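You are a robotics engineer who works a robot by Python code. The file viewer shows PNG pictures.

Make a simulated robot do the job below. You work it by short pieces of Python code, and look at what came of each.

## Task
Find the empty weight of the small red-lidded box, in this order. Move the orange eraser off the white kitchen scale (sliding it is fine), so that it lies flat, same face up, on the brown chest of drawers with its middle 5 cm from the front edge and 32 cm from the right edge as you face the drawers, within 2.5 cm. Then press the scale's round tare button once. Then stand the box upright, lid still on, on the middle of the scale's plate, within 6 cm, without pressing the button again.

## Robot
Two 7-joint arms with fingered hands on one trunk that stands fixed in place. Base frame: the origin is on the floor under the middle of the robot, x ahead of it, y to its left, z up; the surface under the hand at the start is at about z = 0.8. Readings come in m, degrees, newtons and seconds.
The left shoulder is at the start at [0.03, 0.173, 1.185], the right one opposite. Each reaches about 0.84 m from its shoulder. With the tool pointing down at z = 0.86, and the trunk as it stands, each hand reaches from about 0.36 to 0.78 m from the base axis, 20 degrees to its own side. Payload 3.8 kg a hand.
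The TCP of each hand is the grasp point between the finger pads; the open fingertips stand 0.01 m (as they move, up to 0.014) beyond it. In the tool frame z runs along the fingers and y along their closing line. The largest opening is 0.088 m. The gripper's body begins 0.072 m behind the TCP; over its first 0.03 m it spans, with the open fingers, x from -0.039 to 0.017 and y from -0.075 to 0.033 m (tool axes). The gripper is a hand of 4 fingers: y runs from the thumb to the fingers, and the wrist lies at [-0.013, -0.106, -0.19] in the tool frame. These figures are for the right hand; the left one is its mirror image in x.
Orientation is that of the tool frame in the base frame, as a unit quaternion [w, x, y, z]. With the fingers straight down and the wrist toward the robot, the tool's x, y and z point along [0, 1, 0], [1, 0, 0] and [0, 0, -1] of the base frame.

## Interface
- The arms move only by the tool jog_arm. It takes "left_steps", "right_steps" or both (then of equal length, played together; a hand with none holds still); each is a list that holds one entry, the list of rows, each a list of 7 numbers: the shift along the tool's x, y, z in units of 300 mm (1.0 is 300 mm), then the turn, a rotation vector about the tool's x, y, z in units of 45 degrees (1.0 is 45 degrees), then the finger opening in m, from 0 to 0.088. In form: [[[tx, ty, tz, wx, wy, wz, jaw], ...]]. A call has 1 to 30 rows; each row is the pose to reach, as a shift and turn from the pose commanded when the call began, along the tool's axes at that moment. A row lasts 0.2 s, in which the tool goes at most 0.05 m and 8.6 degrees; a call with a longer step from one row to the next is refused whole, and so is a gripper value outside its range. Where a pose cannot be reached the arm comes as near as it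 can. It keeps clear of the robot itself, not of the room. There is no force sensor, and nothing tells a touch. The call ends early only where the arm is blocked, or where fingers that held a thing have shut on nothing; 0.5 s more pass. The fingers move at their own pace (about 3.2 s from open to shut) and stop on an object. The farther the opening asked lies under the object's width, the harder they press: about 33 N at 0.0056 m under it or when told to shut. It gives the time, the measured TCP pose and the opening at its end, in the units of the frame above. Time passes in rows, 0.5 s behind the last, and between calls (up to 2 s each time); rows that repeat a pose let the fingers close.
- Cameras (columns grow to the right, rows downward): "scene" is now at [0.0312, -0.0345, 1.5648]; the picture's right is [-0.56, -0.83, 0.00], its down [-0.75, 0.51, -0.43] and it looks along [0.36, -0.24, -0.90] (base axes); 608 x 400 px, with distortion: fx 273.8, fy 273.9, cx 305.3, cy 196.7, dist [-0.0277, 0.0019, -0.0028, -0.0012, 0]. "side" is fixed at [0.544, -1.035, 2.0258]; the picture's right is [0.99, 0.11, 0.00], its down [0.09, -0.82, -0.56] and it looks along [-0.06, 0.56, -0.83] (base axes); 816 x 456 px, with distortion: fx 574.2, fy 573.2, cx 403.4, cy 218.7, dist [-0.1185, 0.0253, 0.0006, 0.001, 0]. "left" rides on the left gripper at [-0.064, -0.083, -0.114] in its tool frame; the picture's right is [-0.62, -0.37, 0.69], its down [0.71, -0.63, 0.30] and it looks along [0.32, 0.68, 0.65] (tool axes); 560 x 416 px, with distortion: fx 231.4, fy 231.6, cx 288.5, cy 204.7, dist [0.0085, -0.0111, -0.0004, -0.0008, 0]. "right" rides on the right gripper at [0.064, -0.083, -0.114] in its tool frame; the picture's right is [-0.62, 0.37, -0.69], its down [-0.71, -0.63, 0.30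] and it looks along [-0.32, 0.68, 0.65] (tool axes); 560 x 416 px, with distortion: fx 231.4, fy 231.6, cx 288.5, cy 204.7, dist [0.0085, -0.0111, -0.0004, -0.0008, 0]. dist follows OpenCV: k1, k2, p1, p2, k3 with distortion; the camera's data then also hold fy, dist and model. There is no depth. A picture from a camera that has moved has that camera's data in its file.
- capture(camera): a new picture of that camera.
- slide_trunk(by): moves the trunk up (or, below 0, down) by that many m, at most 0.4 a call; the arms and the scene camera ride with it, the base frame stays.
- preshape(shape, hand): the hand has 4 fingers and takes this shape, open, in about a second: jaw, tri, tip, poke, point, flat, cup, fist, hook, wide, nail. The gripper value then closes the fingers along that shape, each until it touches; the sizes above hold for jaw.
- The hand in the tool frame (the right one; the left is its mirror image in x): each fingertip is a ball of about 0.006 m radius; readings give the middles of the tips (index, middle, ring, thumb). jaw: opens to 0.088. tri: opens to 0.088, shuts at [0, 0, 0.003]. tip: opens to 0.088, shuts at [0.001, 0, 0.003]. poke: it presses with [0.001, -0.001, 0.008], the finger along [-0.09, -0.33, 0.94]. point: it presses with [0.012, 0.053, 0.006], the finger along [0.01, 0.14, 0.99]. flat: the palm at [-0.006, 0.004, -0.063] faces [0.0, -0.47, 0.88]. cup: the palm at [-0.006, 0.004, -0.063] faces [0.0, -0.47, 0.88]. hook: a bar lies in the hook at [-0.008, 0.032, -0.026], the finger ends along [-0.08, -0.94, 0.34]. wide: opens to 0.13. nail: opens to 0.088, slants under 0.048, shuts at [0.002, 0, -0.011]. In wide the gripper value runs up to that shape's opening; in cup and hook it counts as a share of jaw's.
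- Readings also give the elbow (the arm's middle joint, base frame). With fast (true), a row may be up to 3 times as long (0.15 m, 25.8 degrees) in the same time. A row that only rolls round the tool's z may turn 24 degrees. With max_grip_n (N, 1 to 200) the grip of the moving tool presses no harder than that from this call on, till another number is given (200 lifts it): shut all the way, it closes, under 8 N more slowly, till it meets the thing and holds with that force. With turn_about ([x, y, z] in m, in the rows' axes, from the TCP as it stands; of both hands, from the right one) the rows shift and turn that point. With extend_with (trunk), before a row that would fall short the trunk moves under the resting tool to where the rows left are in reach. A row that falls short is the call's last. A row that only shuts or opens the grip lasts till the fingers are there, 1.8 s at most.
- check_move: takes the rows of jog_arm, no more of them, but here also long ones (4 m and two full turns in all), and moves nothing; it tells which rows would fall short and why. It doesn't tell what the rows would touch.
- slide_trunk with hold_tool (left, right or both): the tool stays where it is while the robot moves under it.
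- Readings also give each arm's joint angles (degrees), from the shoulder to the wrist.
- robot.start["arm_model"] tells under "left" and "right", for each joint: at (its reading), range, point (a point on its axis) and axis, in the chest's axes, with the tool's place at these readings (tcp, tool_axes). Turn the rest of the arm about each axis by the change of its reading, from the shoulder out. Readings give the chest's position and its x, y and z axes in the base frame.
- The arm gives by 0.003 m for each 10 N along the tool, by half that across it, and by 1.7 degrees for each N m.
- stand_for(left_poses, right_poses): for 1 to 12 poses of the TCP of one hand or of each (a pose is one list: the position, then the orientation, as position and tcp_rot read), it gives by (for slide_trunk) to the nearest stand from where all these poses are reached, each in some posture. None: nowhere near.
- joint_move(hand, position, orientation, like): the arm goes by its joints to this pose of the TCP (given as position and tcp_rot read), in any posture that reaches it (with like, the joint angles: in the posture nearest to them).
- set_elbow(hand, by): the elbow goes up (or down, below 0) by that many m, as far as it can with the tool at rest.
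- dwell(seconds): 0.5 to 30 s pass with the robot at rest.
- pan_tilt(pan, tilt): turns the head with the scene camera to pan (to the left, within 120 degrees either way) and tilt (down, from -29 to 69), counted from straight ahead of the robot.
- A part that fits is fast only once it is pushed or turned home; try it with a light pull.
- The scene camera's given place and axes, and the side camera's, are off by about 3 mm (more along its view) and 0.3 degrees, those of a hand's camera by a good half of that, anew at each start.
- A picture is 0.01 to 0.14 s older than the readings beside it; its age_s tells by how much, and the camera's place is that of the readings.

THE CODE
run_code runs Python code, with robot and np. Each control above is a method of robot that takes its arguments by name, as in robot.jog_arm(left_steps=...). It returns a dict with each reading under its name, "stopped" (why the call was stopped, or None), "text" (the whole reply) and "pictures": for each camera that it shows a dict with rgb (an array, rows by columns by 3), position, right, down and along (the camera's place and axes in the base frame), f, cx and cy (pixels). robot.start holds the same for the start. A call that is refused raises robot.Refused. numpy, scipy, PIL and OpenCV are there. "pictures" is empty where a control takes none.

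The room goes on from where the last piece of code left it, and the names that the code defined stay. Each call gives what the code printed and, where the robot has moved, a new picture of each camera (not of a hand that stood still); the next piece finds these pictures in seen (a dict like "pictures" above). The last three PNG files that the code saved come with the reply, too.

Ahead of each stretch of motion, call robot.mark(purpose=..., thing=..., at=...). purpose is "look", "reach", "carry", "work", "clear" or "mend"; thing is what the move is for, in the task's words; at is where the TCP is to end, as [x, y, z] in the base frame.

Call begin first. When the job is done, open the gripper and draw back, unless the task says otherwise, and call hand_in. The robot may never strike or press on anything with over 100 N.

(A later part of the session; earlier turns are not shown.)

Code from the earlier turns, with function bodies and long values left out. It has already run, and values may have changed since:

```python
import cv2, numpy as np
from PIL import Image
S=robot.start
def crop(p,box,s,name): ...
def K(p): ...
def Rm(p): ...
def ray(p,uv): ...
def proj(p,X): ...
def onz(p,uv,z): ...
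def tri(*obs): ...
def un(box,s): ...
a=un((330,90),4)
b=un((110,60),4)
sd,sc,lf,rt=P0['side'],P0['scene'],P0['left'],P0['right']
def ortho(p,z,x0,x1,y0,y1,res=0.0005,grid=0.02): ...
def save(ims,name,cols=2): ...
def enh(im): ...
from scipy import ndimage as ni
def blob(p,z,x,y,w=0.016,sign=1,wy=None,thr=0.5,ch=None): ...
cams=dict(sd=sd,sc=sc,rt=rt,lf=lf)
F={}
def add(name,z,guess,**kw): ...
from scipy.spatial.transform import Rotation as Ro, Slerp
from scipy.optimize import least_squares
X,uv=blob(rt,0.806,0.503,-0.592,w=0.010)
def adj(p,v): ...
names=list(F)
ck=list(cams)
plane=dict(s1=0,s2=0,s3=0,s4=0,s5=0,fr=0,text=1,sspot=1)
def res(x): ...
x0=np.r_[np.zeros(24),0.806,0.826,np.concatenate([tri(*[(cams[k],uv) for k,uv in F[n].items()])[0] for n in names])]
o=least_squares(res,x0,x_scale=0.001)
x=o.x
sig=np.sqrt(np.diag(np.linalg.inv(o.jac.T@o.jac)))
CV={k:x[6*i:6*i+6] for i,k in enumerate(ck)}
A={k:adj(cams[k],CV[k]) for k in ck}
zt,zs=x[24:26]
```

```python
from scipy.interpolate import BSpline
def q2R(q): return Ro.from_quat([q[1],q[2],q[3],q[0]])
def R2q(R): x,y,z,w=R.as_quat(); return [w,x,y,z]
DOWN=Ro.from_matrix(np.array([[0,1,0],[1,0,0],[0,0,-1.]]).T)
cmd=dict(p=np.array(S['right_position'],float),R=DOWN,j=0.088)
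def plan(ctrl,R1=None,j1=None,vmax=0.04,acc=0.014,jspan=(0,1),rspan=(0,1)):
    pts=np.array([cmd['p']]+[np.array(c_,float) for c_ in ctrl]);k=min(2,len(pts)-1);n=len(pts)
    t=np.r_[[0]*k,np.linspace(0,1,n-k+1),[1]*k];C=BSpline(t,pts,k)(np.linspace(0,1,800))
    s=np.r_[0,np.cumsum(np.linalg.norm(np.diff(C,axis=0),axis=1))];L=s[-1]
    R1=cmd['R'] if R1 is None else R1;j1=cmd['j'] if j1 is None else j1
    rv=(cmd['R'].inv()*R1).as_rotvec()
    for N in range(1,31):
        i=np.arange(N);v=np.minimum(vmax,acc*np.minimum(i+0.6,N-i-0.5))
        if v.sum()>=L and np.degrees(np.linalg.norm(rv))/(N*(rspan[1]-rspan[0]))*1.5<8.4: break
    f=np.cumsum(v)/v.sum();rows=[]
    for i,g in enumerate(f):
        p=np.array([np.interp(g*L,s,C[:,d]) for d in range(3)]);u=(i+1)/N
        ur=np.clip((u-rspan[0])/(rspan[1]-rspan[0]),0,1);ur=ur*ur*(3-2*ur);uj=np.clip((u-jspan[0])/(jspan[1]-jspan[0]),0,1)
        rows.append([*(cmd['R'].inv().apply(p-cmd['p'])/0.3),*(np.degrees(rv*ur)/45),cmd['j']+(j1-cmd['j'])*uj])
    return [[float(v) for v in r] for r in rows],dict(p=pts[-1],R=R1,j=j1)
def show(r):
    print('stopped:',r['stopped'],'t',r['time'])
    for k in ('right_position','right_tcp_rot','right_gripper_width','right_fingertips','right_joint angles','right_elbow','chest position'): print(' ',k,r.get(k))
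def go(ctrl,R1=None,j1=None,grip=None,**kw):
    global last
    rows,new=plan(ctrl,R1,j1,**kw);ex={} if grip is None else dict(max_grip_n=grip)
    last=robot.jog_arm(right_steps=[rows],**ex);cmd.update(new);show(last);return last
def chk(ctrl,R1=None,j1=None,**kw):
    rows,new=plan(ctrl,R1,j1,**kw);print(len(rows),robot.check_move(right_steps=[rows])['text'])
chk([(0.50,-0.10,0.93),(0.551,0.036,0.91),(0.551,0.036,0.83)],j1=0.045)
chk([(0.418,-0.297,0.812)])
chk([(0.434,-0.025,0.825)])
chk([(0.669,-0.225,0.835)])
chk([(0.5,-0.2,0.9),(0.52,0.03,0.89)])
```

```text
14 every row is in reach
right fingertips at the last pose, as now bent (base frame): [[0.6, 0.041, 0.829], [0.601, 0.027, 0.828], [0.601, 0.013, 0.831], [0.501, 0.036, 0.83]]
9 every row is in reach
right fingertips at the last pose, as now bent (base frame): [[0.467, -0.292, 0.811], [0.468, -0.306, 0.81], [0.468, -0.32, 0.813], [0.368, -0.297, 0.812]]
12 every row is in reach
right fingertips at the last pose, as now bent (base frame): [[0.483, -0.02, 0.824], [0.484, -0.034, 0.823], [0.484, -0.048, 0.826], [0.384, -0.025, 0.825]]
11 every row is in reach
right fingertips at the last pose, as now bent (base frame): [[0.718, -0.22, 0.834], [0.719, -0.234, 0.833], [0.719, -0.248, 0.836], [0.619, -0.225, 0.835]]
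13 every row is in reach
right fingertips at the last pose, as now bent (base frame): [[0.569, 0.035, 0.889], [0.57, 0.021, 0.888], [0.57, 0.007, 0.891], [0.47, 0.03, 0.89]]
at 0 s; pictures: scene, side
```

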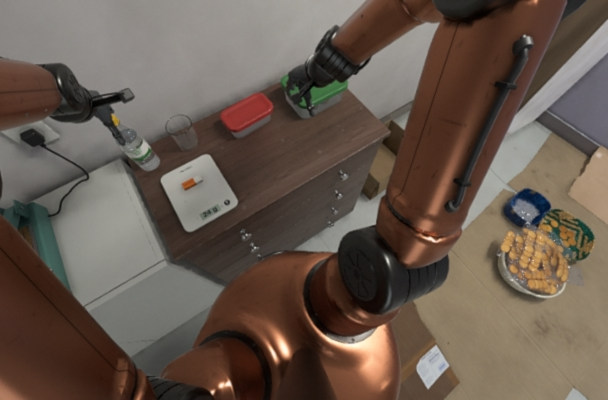

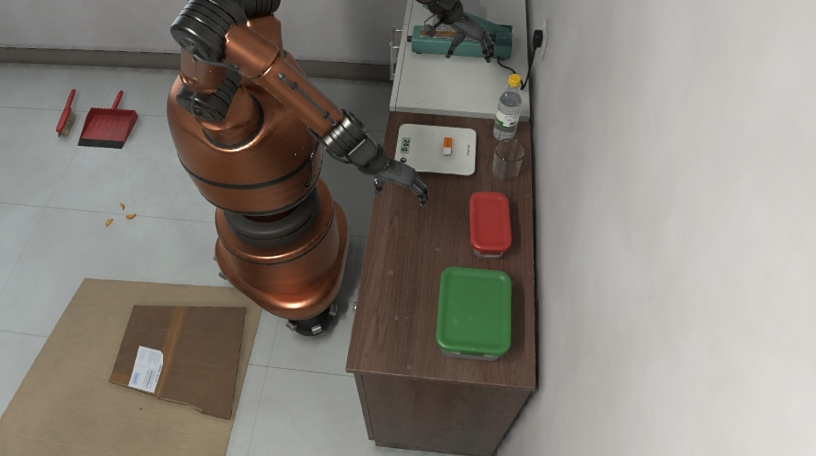

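```python
robot.mark(purpose="reach",thing="orange eraser",at=[0.551,0.037,0.832])
r=go([(0.50,-0.12,0.94),(0.551,0.037,0.90),(0.551,0.037,0.865)],j1=0.042,jspan=(0,0.8))
for k,p in r['pictures'].items(): print(k,p['position'],p['along'])
```

```text
stopped: None t 3.0
  right_position [0.5507, 0.0371, 0.8657]
  right_tcp_rot [0.0, 0.707, 0.707, 0.0]
  right_gripper_width 0.0408
  right_fingertips [[0.0047, 0.0273, 0.0035], [-0.0089, 0.0272, 0.0021], [-0.0226, 0.029, 0.0004], [0.0012, -0.0269, 0.0027]]
  right_joint angles [-18.0, 69.0, 1.2, 93.3, 63.1, -31.4, -56.3]
  right_elbow [0.3286, -0.1088, 1.2972]
  chest position [0.0002, -0.0004, 1.1863]
at 3 s; pictures: scene, right, side
```

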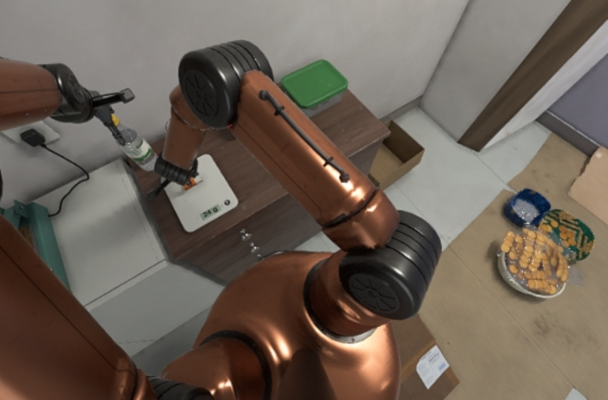

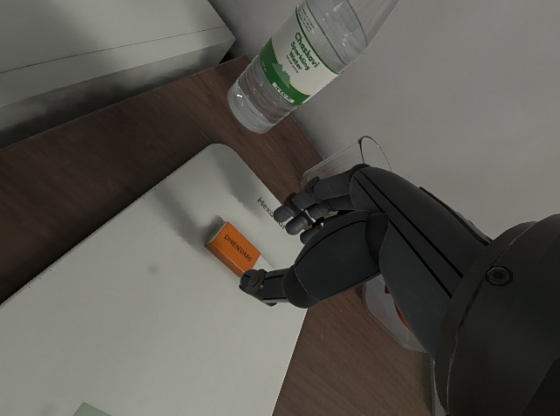

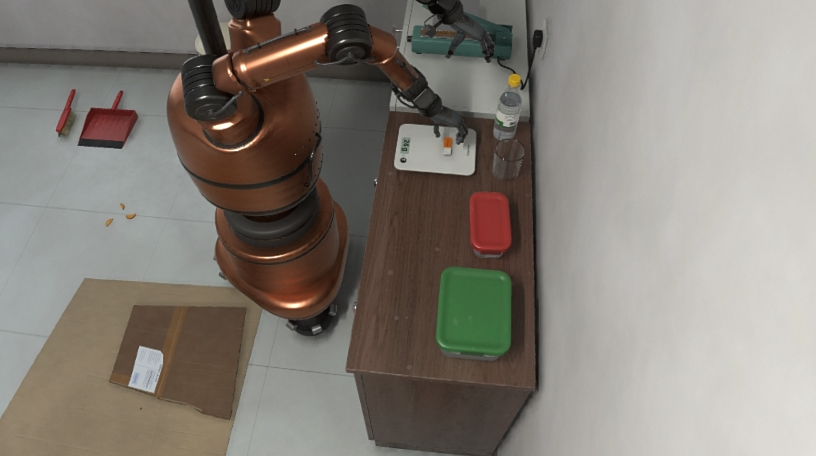

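```python
P1=dict(seen);rr=robot.capture(camera='left');P1['left']=rr['pictures']['left']
r1=adj(P1['right'],CV['rt']);print(P1['right']['position'],P1['right']['along'])
cams['r1']=P1['right']
X,uv=blob(r1,zs,0.5075,0.0777,w=0.008,sign=-1);print(X,uv);F['sspot']['r1']=uv
save([ortho(r1,zs,0.39,0.66,-0.08,0.14),ortho(A['lf'],zs,0.39,0.66,-0.08,0.14),ortho(adj(P1['side'],CV['sd']),zs,0.39,0.66,-0.08,0.14)],'a.png',cols=3)
def tips(r): return np.array(r['right_position'])+q2R(r['right_tcp_rot']).apply(r['right_fingertips'])
def cropm(p,box,s,name,pts=(),rad=0):
    im=np.array(Image.fromarray(p['rgb']).crop(box).resize(((box[2]-box[0])*s,(box[3]-box[1])*s),Image.BICUBIC))
    im=(255*(im/255.)**0.7).astype('u1')
    for X in pts:
        u,v=proj(p,X)[0];c_=(int((u-box[0]+.5)*s),int((v-box[1]+.5)*s));cv2.circle(im,c_,2,(0,255,0),-1)
        if rad: cv2.circle(im,c_,int(rad*p['f']/np.dot(X-p['position'],p['along'])*s),(0,255,0),1)
    Image.fromarray(im).save(name)
cropm(r1,(190,180,330,320),7,'b.png',tips(last),0.006)
cropm(adj(P1['left'],CV['lf']),(380,170,560,400),4,'c.png',tips(last),0.006)
```

```text
[0.4659 0.1018 0.9816] [ 0.683  -0.324  -0.6547]
[0.50923387 0.0778104  0.81826131] [152.59188858 269.1100331 ]
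at 3 s; pictures: a.png, b.png, c.png
```

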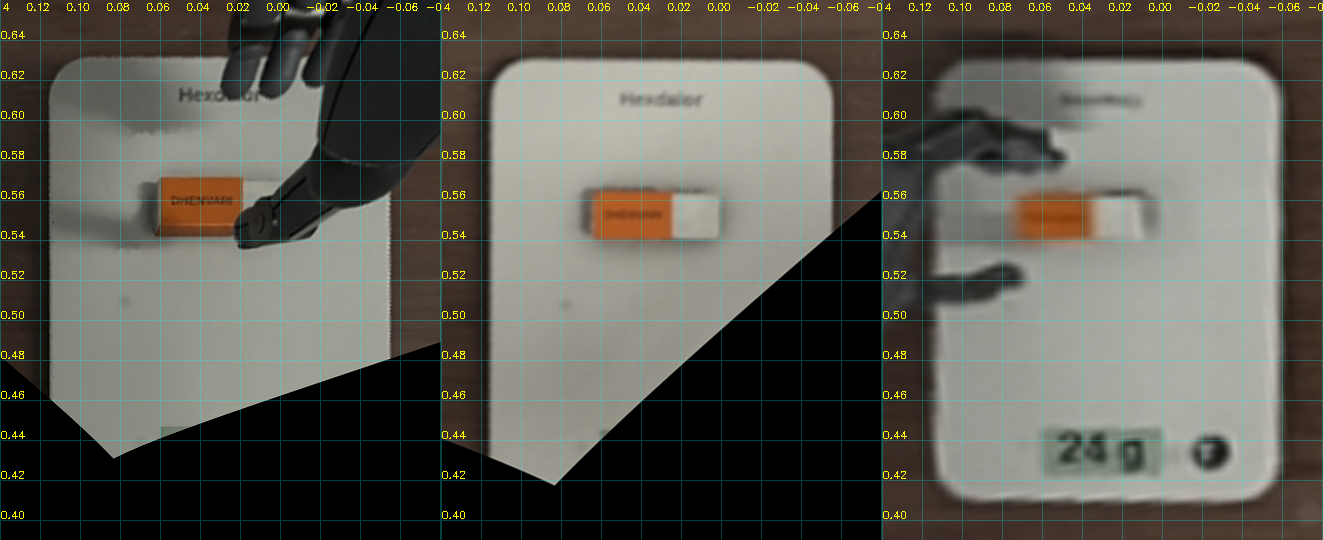

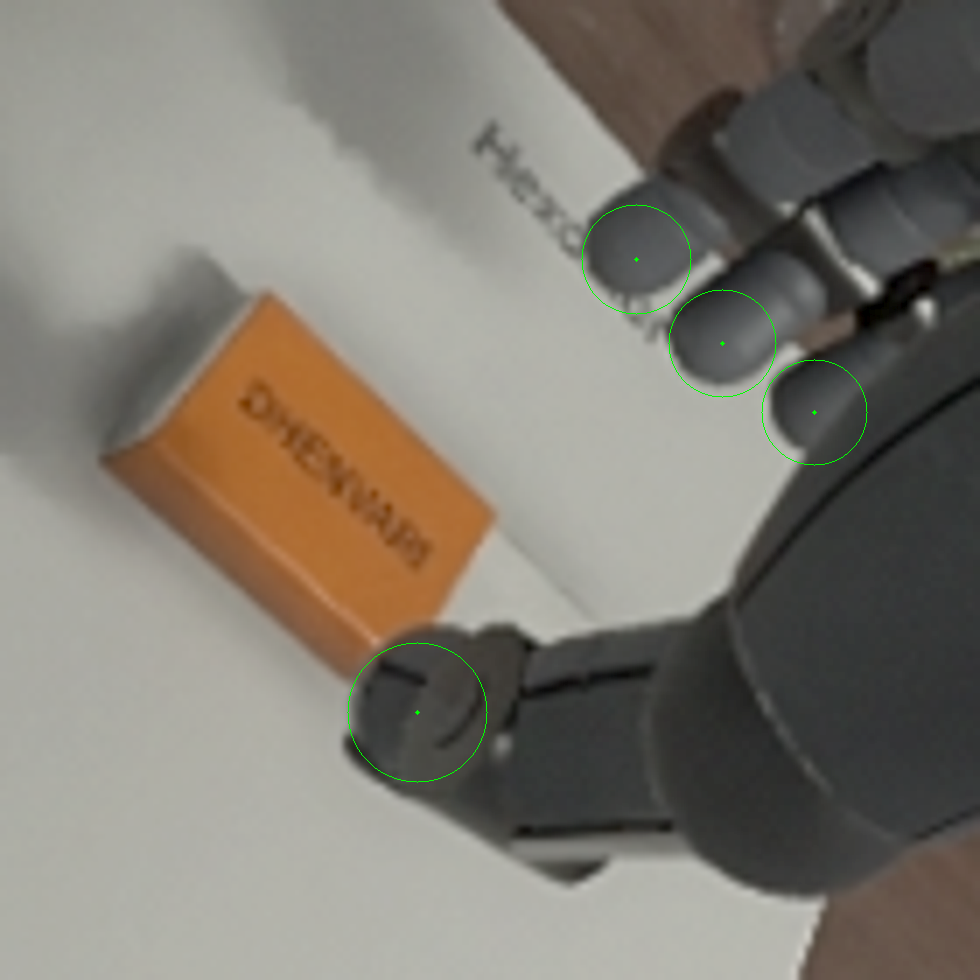

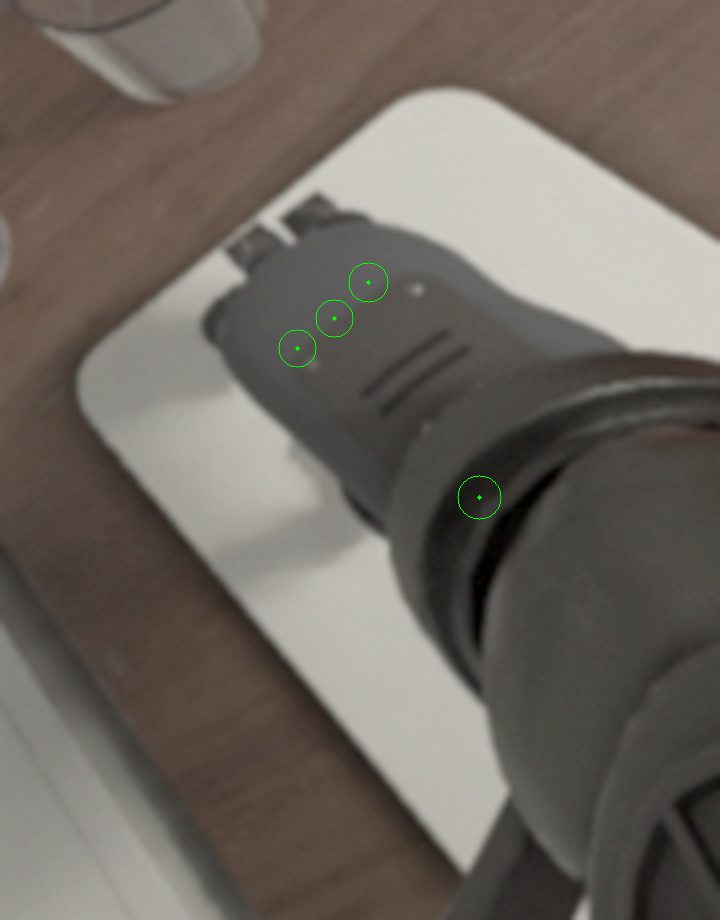

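```python
robot.mark(purpose="reach",thing="orange eraser",at=[0.5515,0.038,0.8275])
def go2(ctrl,jend,grip=None,**kw):
    global last
    rows,new=plan(ctrl,**kw);rows.append(rows[-1][:6]+[jend]);new['j']=jend
    ex={} if grip is None else dict(max_grip_n=grip)
    last=robot.jog_arm(right_steps=[rows],**ex);cmd.update(new);show(last);return last
r=go2([(0.5515,0.038,0.8275)],0.0,grip=10,vmax=0.014,acc=0.008)
```

```text
stopped: None t 6.0
  right_position [0.5516, 0.0388, 0.8278]
  right_tcp_rot [0.0, 0.707, 0.707, 0.0]
  right_gripper_width 0.0163
  right_fingertips [[0.0048, 0.0139, 0.0028], [-0.0097, 0.0136, 0.0032], [-0.0232, 0.0117, 0.0006], [0.0015, -0.0157, 0.0036]]
  right_joint angles [-16.5, 74.6, 1.1, 89.6, 58.5, -31.9, -52.6]
  right_elbow [0.3369, -0.1035, 1.2657]
  chest position [0.0002, -0.0004, 1.1863]
at 6 s; pictures: scene, right, side
```

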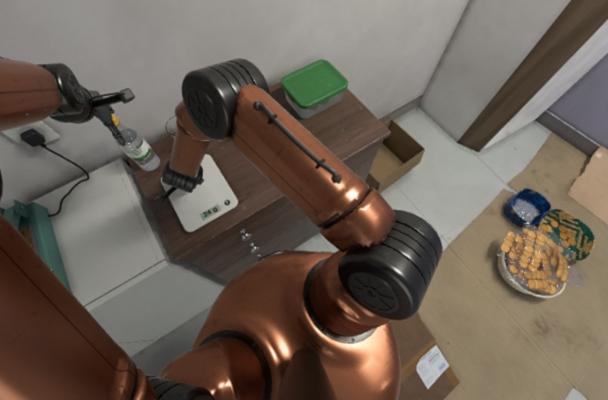

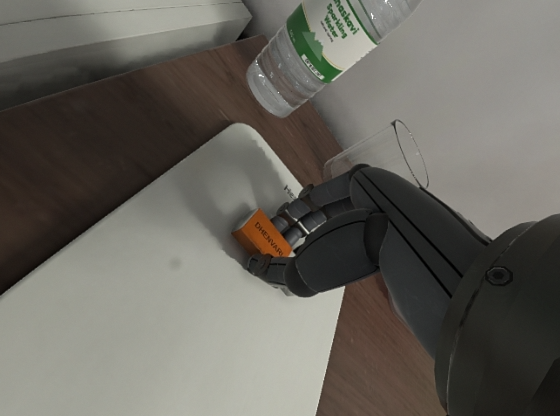

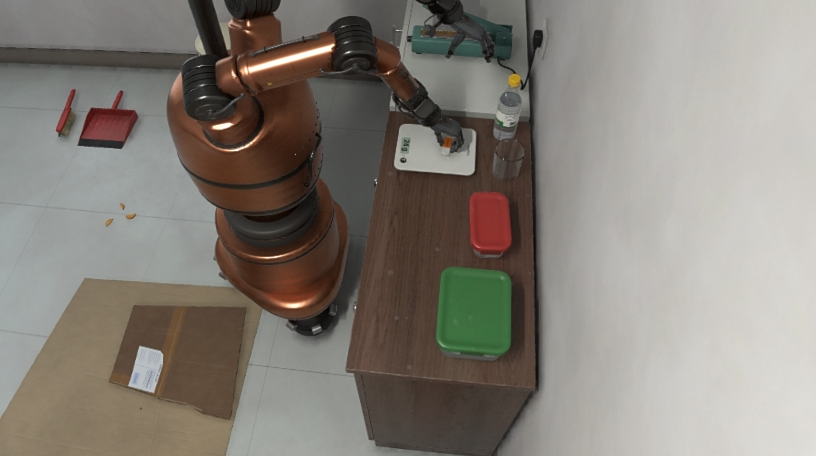

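```python
P2=dict(seen);r2=adj(P2['right'],CV['rt'])
ec=[np.array([x_,y_,z_]) for x_ in (0.539,0.563) for y_ in (0.025,0.063) for z_ in (zs,zs+0.011)]
cropm(r2,(200,180,340,320),7,'b.png',ec)
cropm(adj(P2['side'],CV['sd']),(385,105,485,185),10,'a.png')
```

```text
at 6 s; pictures: b.png, a.png
```

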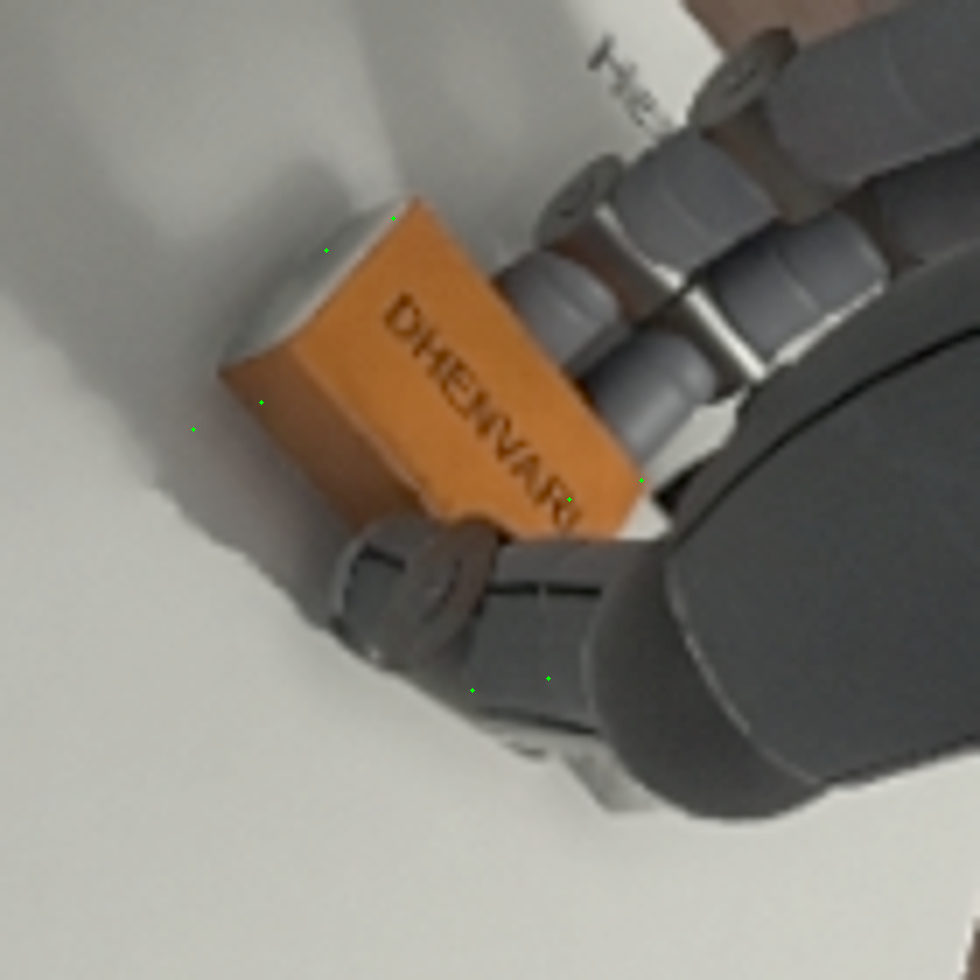

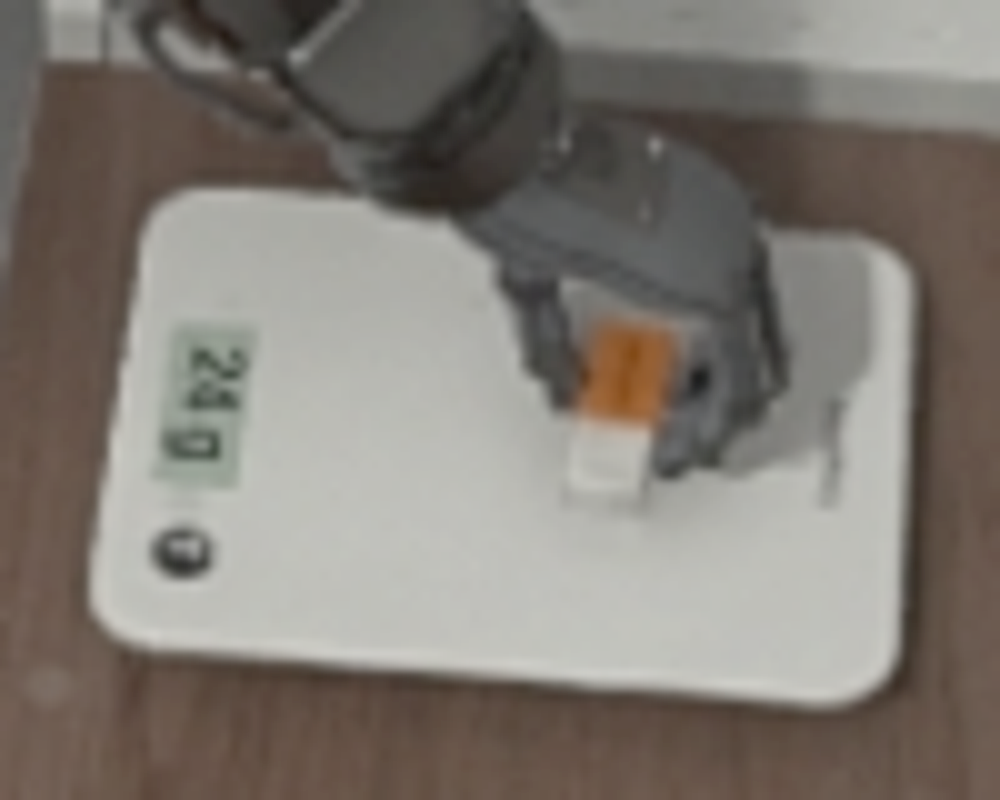

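```python
robot.mark(purpose="carry",thing="orange eraser",at=[0.420,-0.293,0.810])
r=go([(0.5515,0.038,0.868),(0.49,-0.12,0.872),(0.420,-0.293,0.855),(0.420,-0.293,0.820)],vmax=0.035,acc=0.008)
P3=r['pictures']
```

```text
stopped: None t 9.7
  right_position [0.4203, -0.2928, 0.8212]
  right_tcp_rot [0.0, 0.707, 0.707, 0.0]
  right_gripper_width 0.0159
  right_fingertips [[0.0048, 0.0139, 0.0028], [-0.0097, 0.0136, 0.0032], [-0.0224, 0.0122, 0.0003], [-0.0002, -0.0156, 0.003]]
  right_joint angles [35.7, 51.5, 3.1, 123.0, -7.5, -35.6, -33.7]
  right_elbow [0.2541, -0.3806, 1.2936]
  chest position [-0.0008, -0.0005, 1.1857]
at 10 s; pictures: scene, right, side
```

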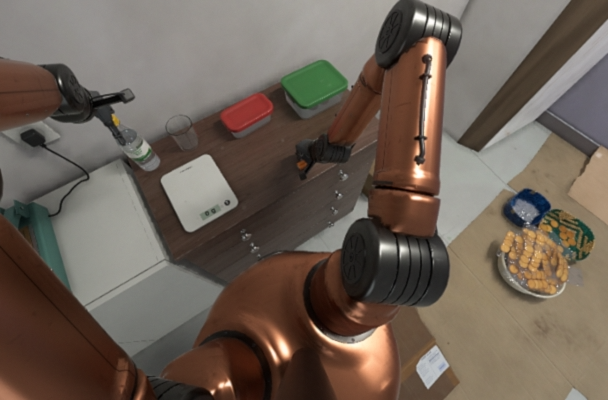

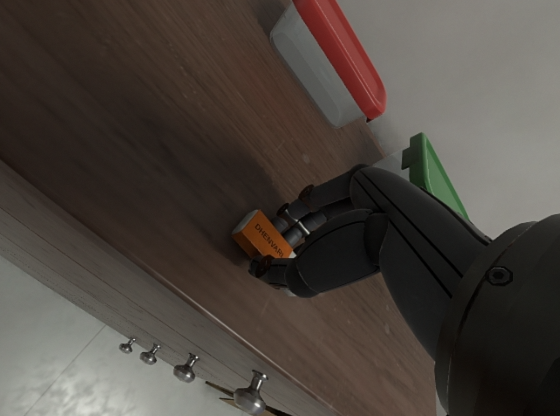

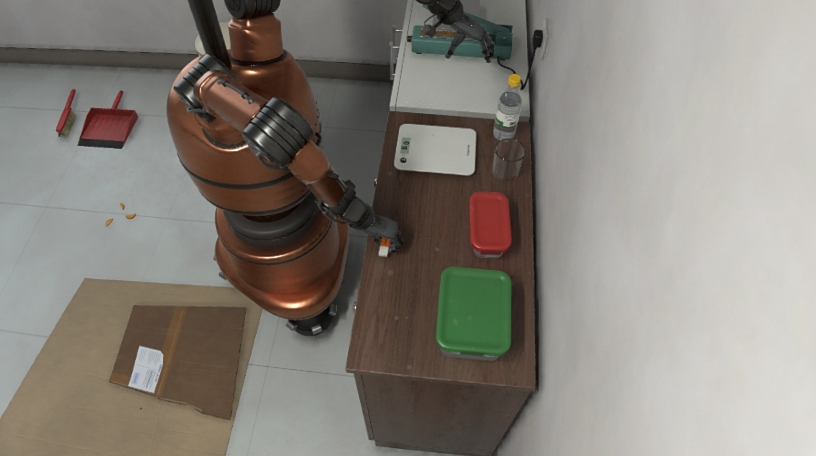

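```python
P3=dict(seen)
robot.mark(purpose="carry",thing="orange eraser",at=[0.420,-0.293,0.809])
r=go([(0.420,-0.293,0.809)],vmax=0.006,acc=0.005)
robot.mark(purpose="clear",thing="orange eraser",at=[0.421,-0.285,0.855])
rows,new=plan([(0.420,-0.293,0.84),(0.421,-0.285,0.855)],vmax=0.02,acc=0.01)
rows=[[0,0,0,0,0,0,0.042]]+[r_[:6]+[0.042] for r_ in rows];new['j']=0.042
last=robot.jog_arm(right_steps=[rows]);cmd.update(new);show(last)
```

```text
stopped: None t 10.6
  right_position [0.4204, -0.292, 0.8106]
  right_tcp_rot [0.001, 0.707, 0.707, 0.001]
  right_gripper_width 0.0159
  right_fingertips [[0.0048, 0.0139, 0.0028], [-0.0097, 0.0136, 0.0032], [-0.0224, 0.0122, 0.0003], [-0.0002, -0.0156, 0.003]]
  right_joint angles [36.1, 53.4, 2.9, 121.8, -8.0, -36.4, -33.7]
  right_elbow [0.2548, -0.3846, 1.2827]
  chest position [-0.0008, -0.0005, 1.1858]
stopped: None t 13.1
  right_position [0.4194, -0.2849, 0.856]
  right_tcp_rot [0.0, 0.707, 0.707, 0.0]
  right_gripper_width 0.0423
  right_fingertips [[0.0049, 0.0268, 0.0024], [-0.009, 0.0269, 0.003], [-0.0232, 0.0266, -0.0001], [-0.0004, -0.0277, 0.0027]]
  right_joint angles [32.6, 45.4, 2.9, 127.0, -4.4, -33.6, -33.5]
  right_elbow [0.2438, -0.369, 1.328]
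  chest position [-0.0007, -0.0006, 1.1857]
at 13 s; pictures: scene, right, side
```

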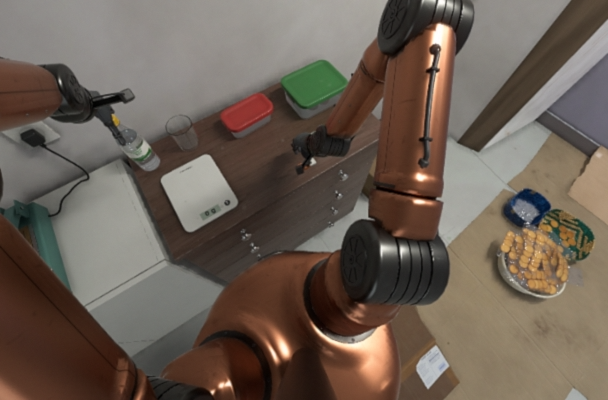

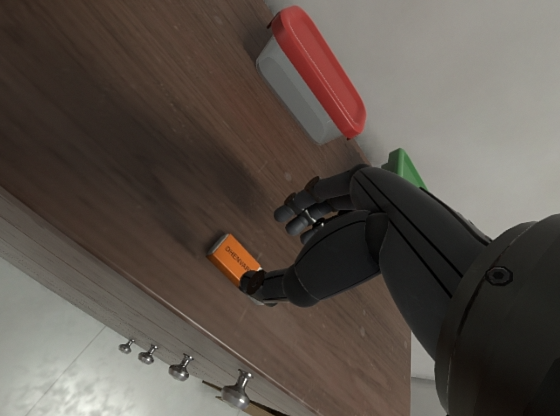

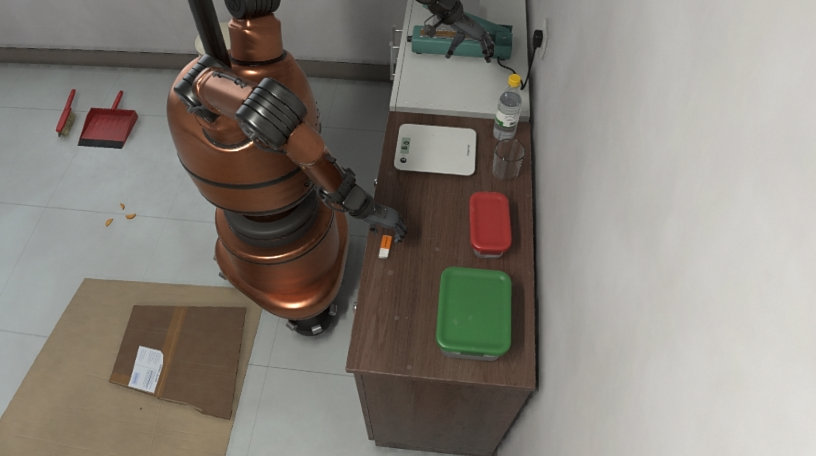

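```python
P4=dict(seen);r3=adj(P3['right'],CV['rt']);r4=adj(P4['right'],CV['rt']);s4=adj(P4['side'],CV['sd'])
save([ortho(p,zt+0.011,0.35,0.47,-0.36,-0.24,res=0.00025,grid=0.01) for p in (s4,r4)],'a.png')
cropm(r3,(255,0,405,140),7,'b.png')
cropm(r4,(240,0,390,155),7,'c.png')
```

```text
at 13 s; pictures: a.png, b.png, c.png
```

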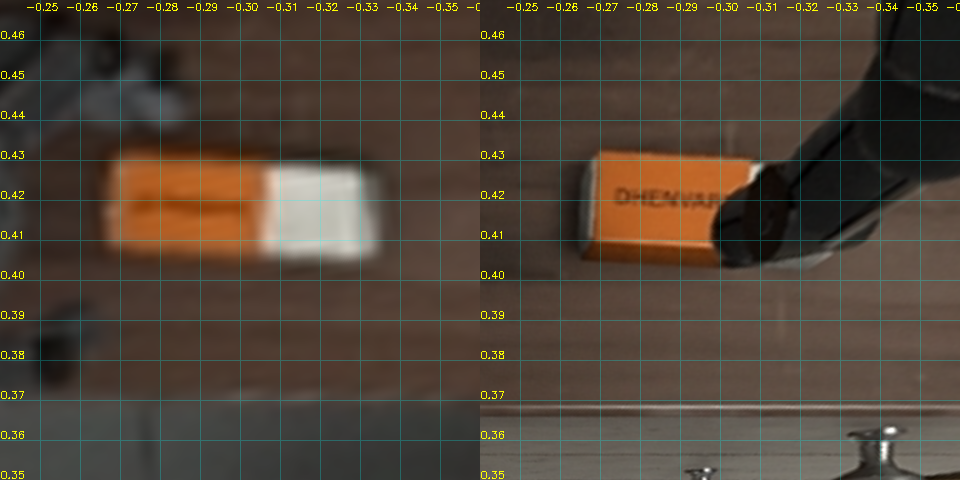

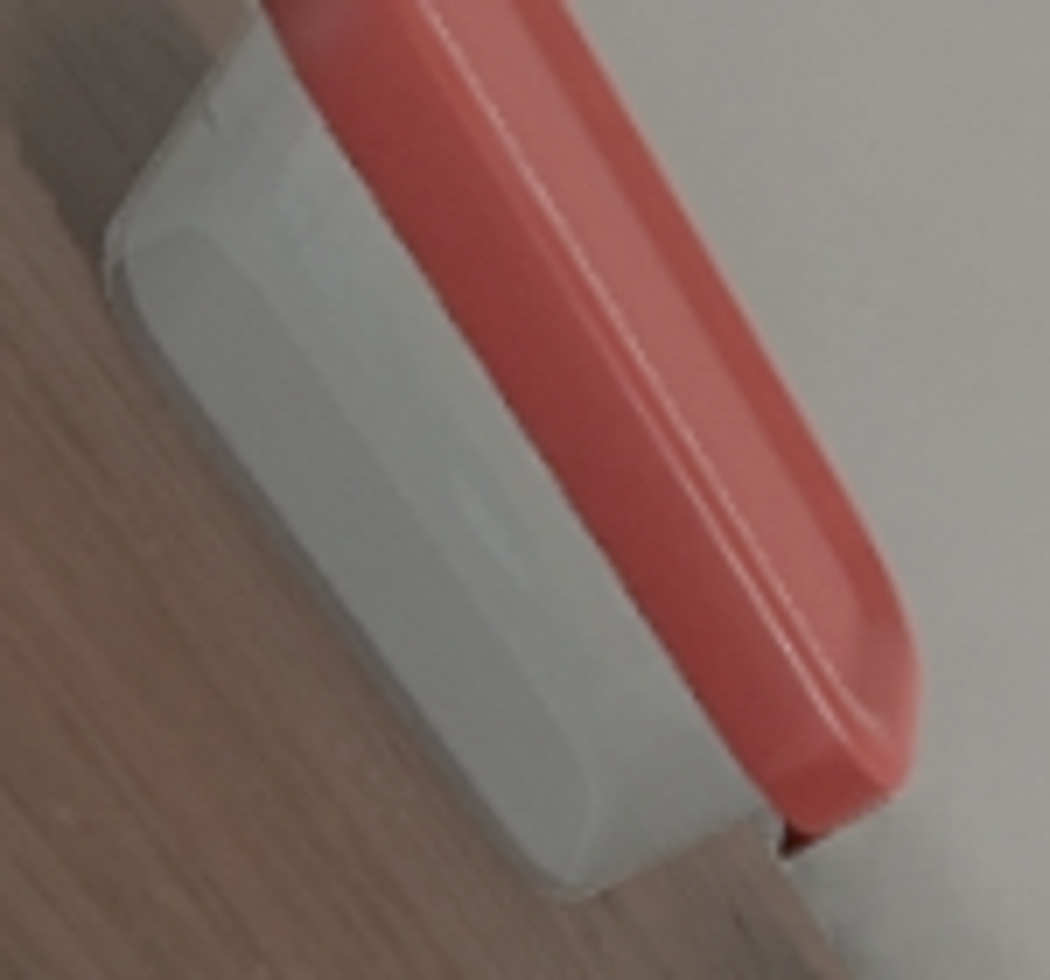

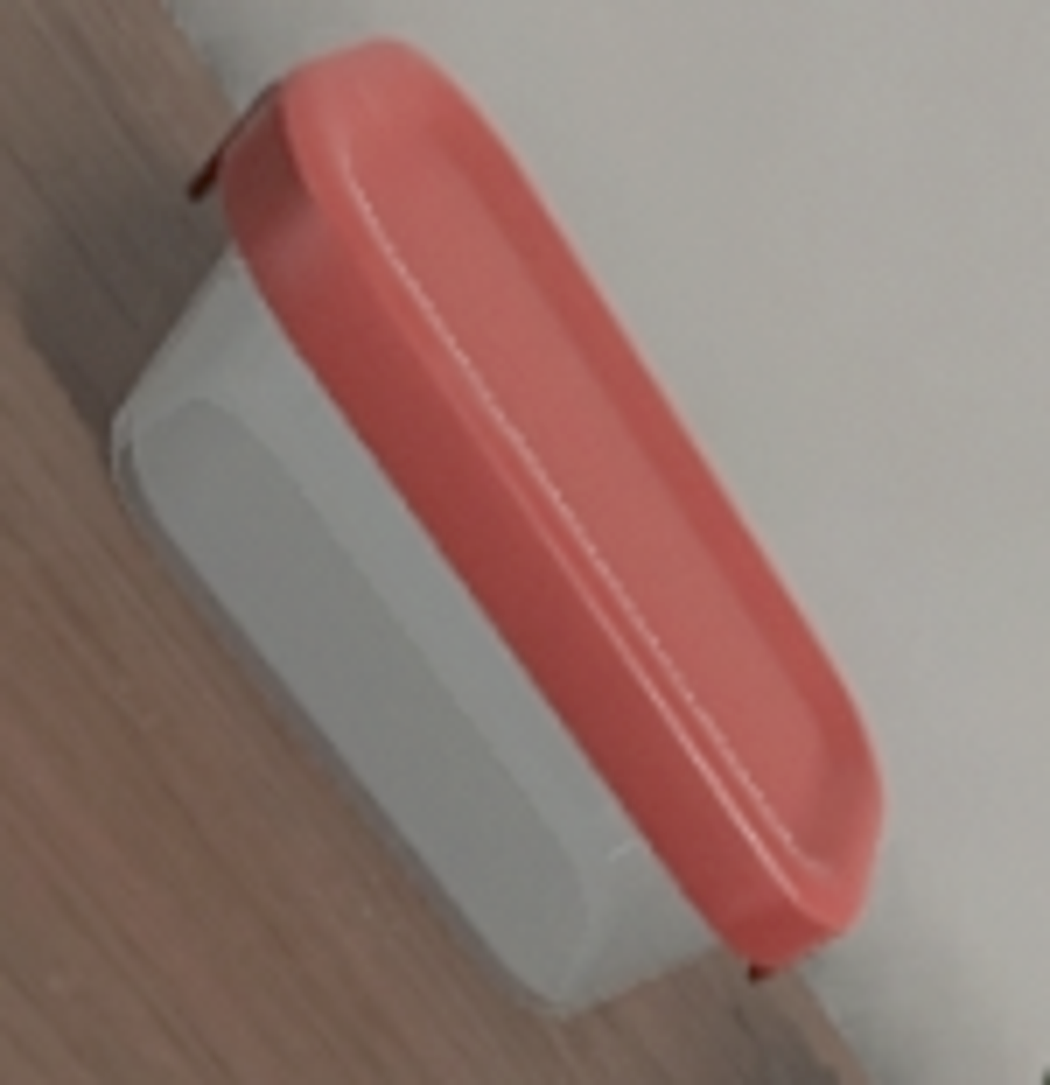

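```python
robot.mark(purpose="reach",thing="round tare button",at=[0.435,-0.026,0.845])
r=robot.preshape(shape='poke',hand='right');show(r);print(r['text'])
```

```text
stopped: None t 14.7
  right_position [0.4194, -0.2848, 0.856]
  right_tcp_rot [0.0, 0.707, 0.707, 0.0]
  right_gripper_width 0.0
  right_fingertips [[0.0011, 0.0049, 0.0038], [-0.0081, -0.0038, -0.037], [-0.0214, -0.0061, -0.0434], [0.0098, 0.002, -0.0323]]
  right_joint angles [32.7, 45.5, 2.9, 127.0, -4.5, -33.6, -33.5]
  right_elbow [0.2443, -0.3686, 1.3276]
  chest position [-0.0008, -0.0005, 1.1857]
time: 14.7
left_position: [0.583, 0.092, 1.0939]
left_tcp_rot: [0.0, 0.707, 0.707, -0.001]
left_gripper_width: 0.0876
left_shape: jaw
left_fingertips: [[-0.0058, 0.0492, 0.0021], [0.0094, 0.0499, 0.0027], [0.0236, 0.0497, 0.0003], [0.0001, -0.0499, 0.0015]]
left_joint angles: [-38.1, 40.2, -36.3, 97.5, -10.8, 14.9, 18.5]
left_elbow: [0.2234, 0.1335, 1.4435]
right_position: [0.4194, -0.2848, 0.856]
right_tcp_rot: [0.0, 0.707, 0.707, 0.0]
right_gripper_width: 0.0
right_shape: poke
right_fingertips: [[0.0011, 0.0049, 0.0038], [-0.0081, -0.0038, -0.037], [-0.0214, -0.0061, -0.0434], [0.0098, 0.002, -0.0323]]
right_joint angles: [32.7, 45.5, 2.9, 127.0, -4.5, -33.6, -33.5]
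right_elbow: [0.2443, -0.3686, 1.3276]
trunk travel left (down, up): [-0.192, 0.398]
chest position: [-0.0008, -0.0005, 1.1857]
chest axes: [[1.0, 0.0, -0.0003], [0.0, 1.0, 0.0001], [0.0003, -0.0001, 1.0]]
head pan, tilt: [-34.1, 64.5]
at 15 s; pictures: scene, right, side
```

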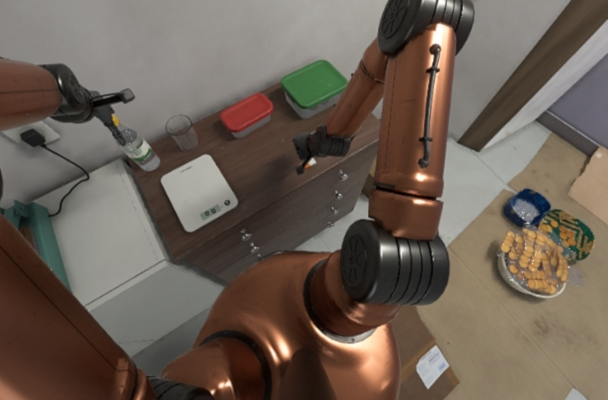

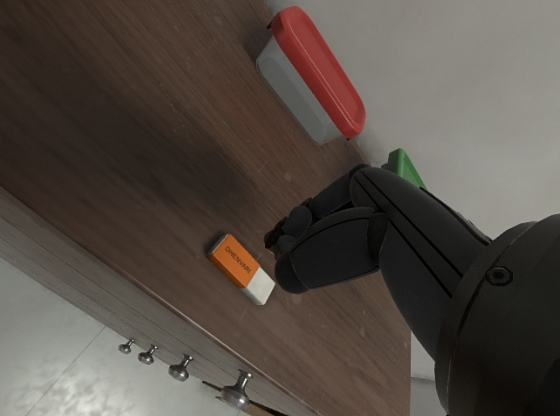

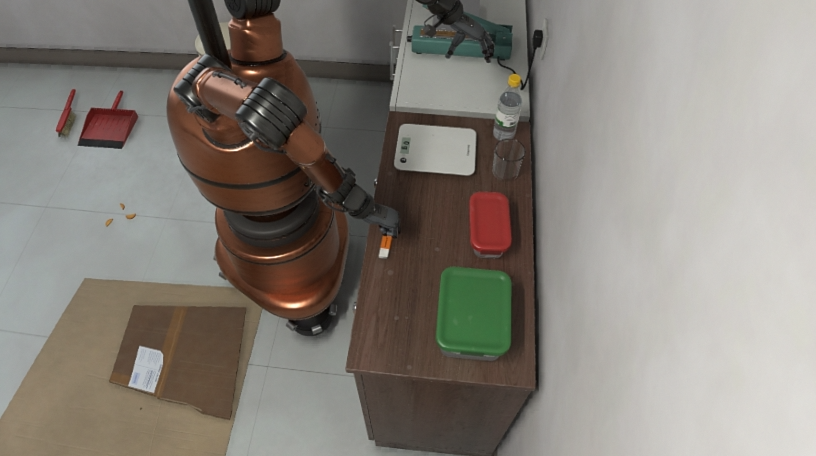

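```python
cmd['j']=0.0
chk([(0.426,-0.12,0.868),(0.430,-0.026,0.865),(0.430,-0.026,0.845)])
robot.mark(purpose="reach",thing="round tare button",at=[0.430,-0.026,0.845])
r=go([(0.426,-0.12,0.866),(0.430,-0.026,0.862),(0.430,-0.026,0.845)],acc=0.011)
```

```text
10 every row is in reach
right fingertips at the last pose, as now bent (base frame): [[0.435, -0.025, 0.842], [0.427, -0.034, 0.883], [0.424, -0.047, 0.889], [0.432, -0.017, 0.878]]
stopped: None t 17.4
  right_position [0.4297, -0.0247, 0.8466]
  right_tcp_rot [0.0, 0.707, 0.707, 0.0]
  right_gripper_width 0.0
  right_fingertips [[0.0017, 0.001, 0.0029], [-0.008, -0.0035, -0.0401], [-0.0207, -0.0062, -0.0461], [0.0049, -0.0026, -0.0345]]
  right_joint angles [-4.0, 64.4, 10.4, 123.5, 36.8, -52.9, -35.8]
  right_elbow [0.3344, -0.1823, 1.2968]
  chest position [-0.0008, -0.0005, 1.1856]
at 17 s; pictures: scene, right, side
```

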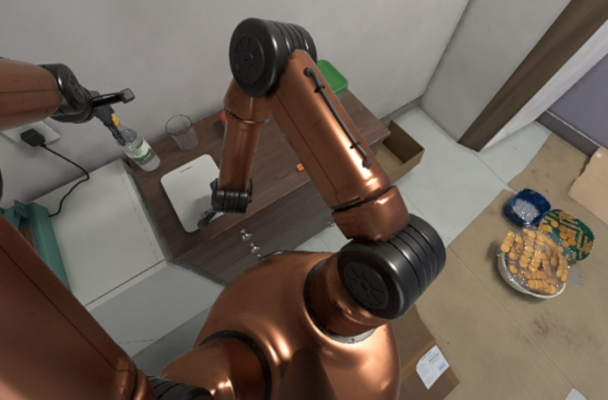

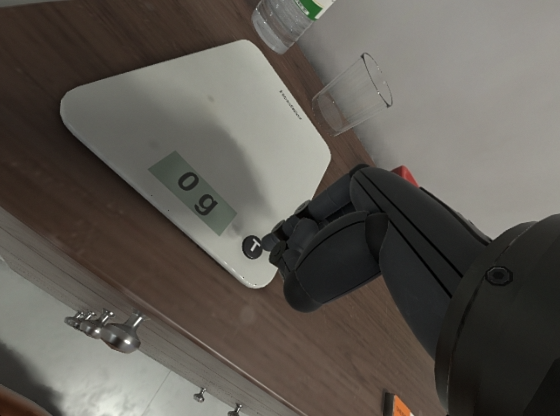

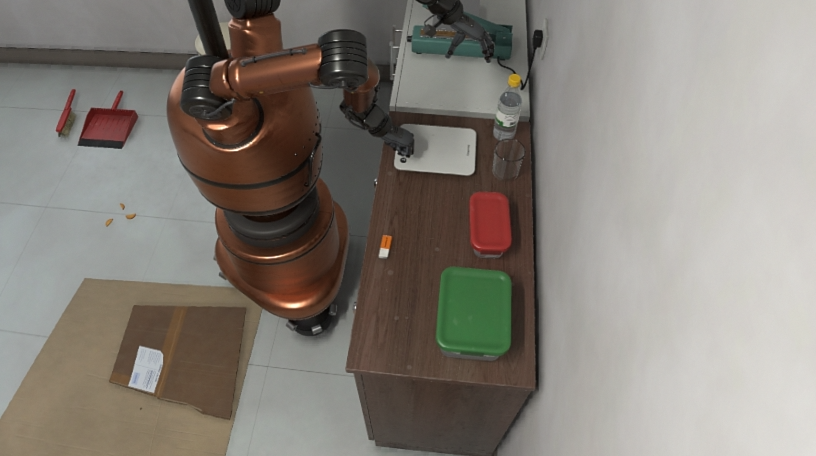

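```python
P5=dict(seen);r5=adj(P5['right'],CV['rt']);s5=adj(P4['side'],CV['sd'])
save([ortho(p,zs,0.40,0.48,-0.065,0.065,res=0.0002,grid=0.01) for p in (s5,r5)],'a.png')
cropm(r5,(215,205,305,295),11,'b.png',tips(last)[:1],0.006)
print(tips(last)[0],r5['position'])
```

```text
[ 0.4307 -0.023   0.8437] [0.34454279 0.03816099 0.96238193]
at 17 s; pictures: a.png, b.png
```

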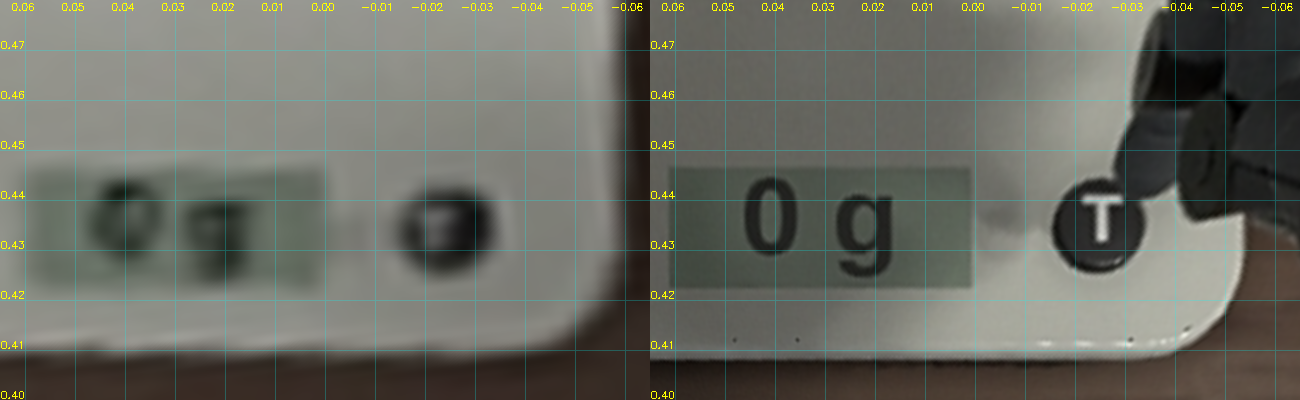

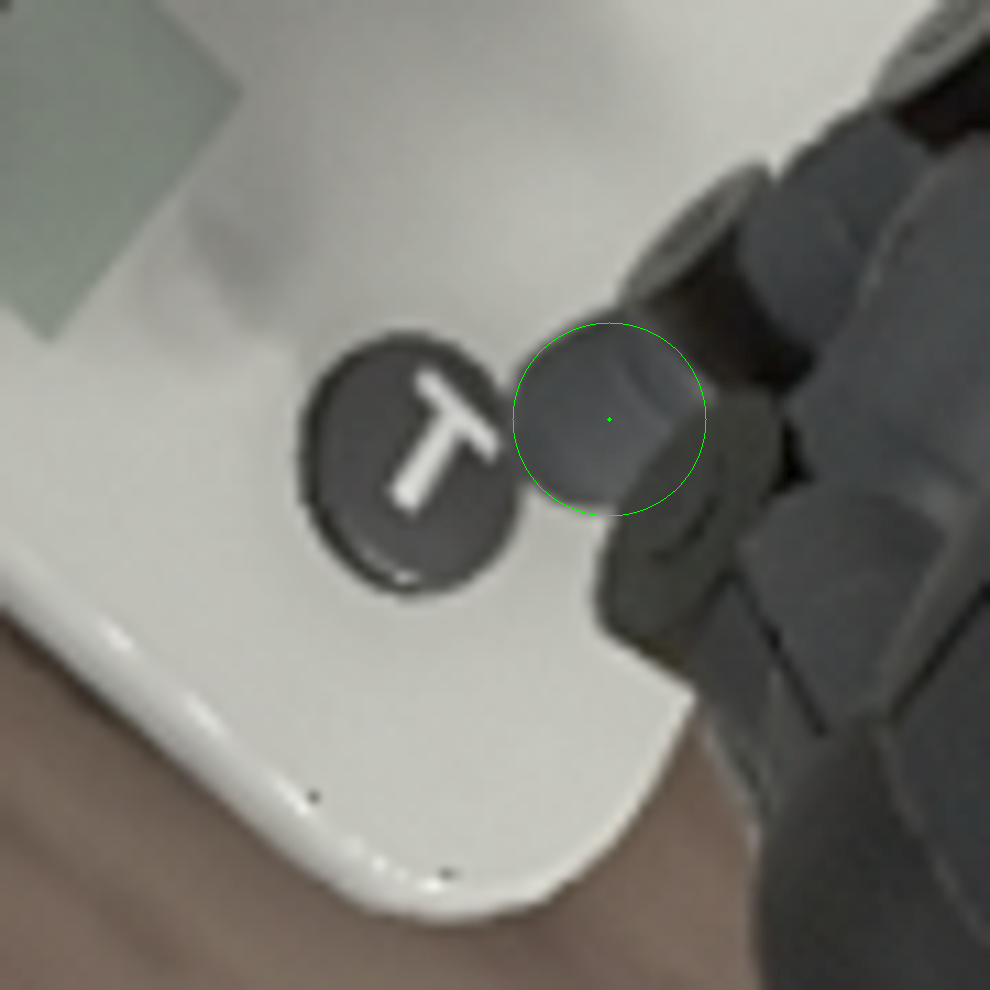

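```python
robot.mark(purpose="work",thing="round tare button",at=[0.4335,-0.027,0.8225])
r=go([(0.4335,-0.027,0.838),(0.4335,-0.027,0.8225)],vmax=0.008,acc=0.005)
print(tips(last)[0])
P6=r['pictures'] or {'right':robot.capture(camera='right')['pictures']['right']}
cropm(adj(P6['right'],CV['rt']),(150,130,320,300),6,'b.png',[tips(last)[0],np.array([0.434,-0.0243,zs])])
```

```text
stopped: None t 18.9
  right_position [0.4358, -0.0262, 0.8271]
  right_tcp_rot [0.002, 0.708, 0.706, 0.003]
  right_gripper_width 0.0
  right_fingertips [[0.0017, -0.001, 0.0018], [-0.008, -0.0035, -0.0401], [-0.0207, -0.0062, -0.0461], [0.0049, -0.0026, -0.0345]]
  right_joint angles [-2.5, 67.7, 10.3, 120.8, 34.5, -53.7, -35.8]
  right_elbow [0.3407, -0.1866, 1.2769]
  chest position [-0.001, -0.0003, 1.1853]
[ 0.43481756 -0.02449465  0.8252954 ]
at 19 s; pictures: scene, right, side, b.png
```

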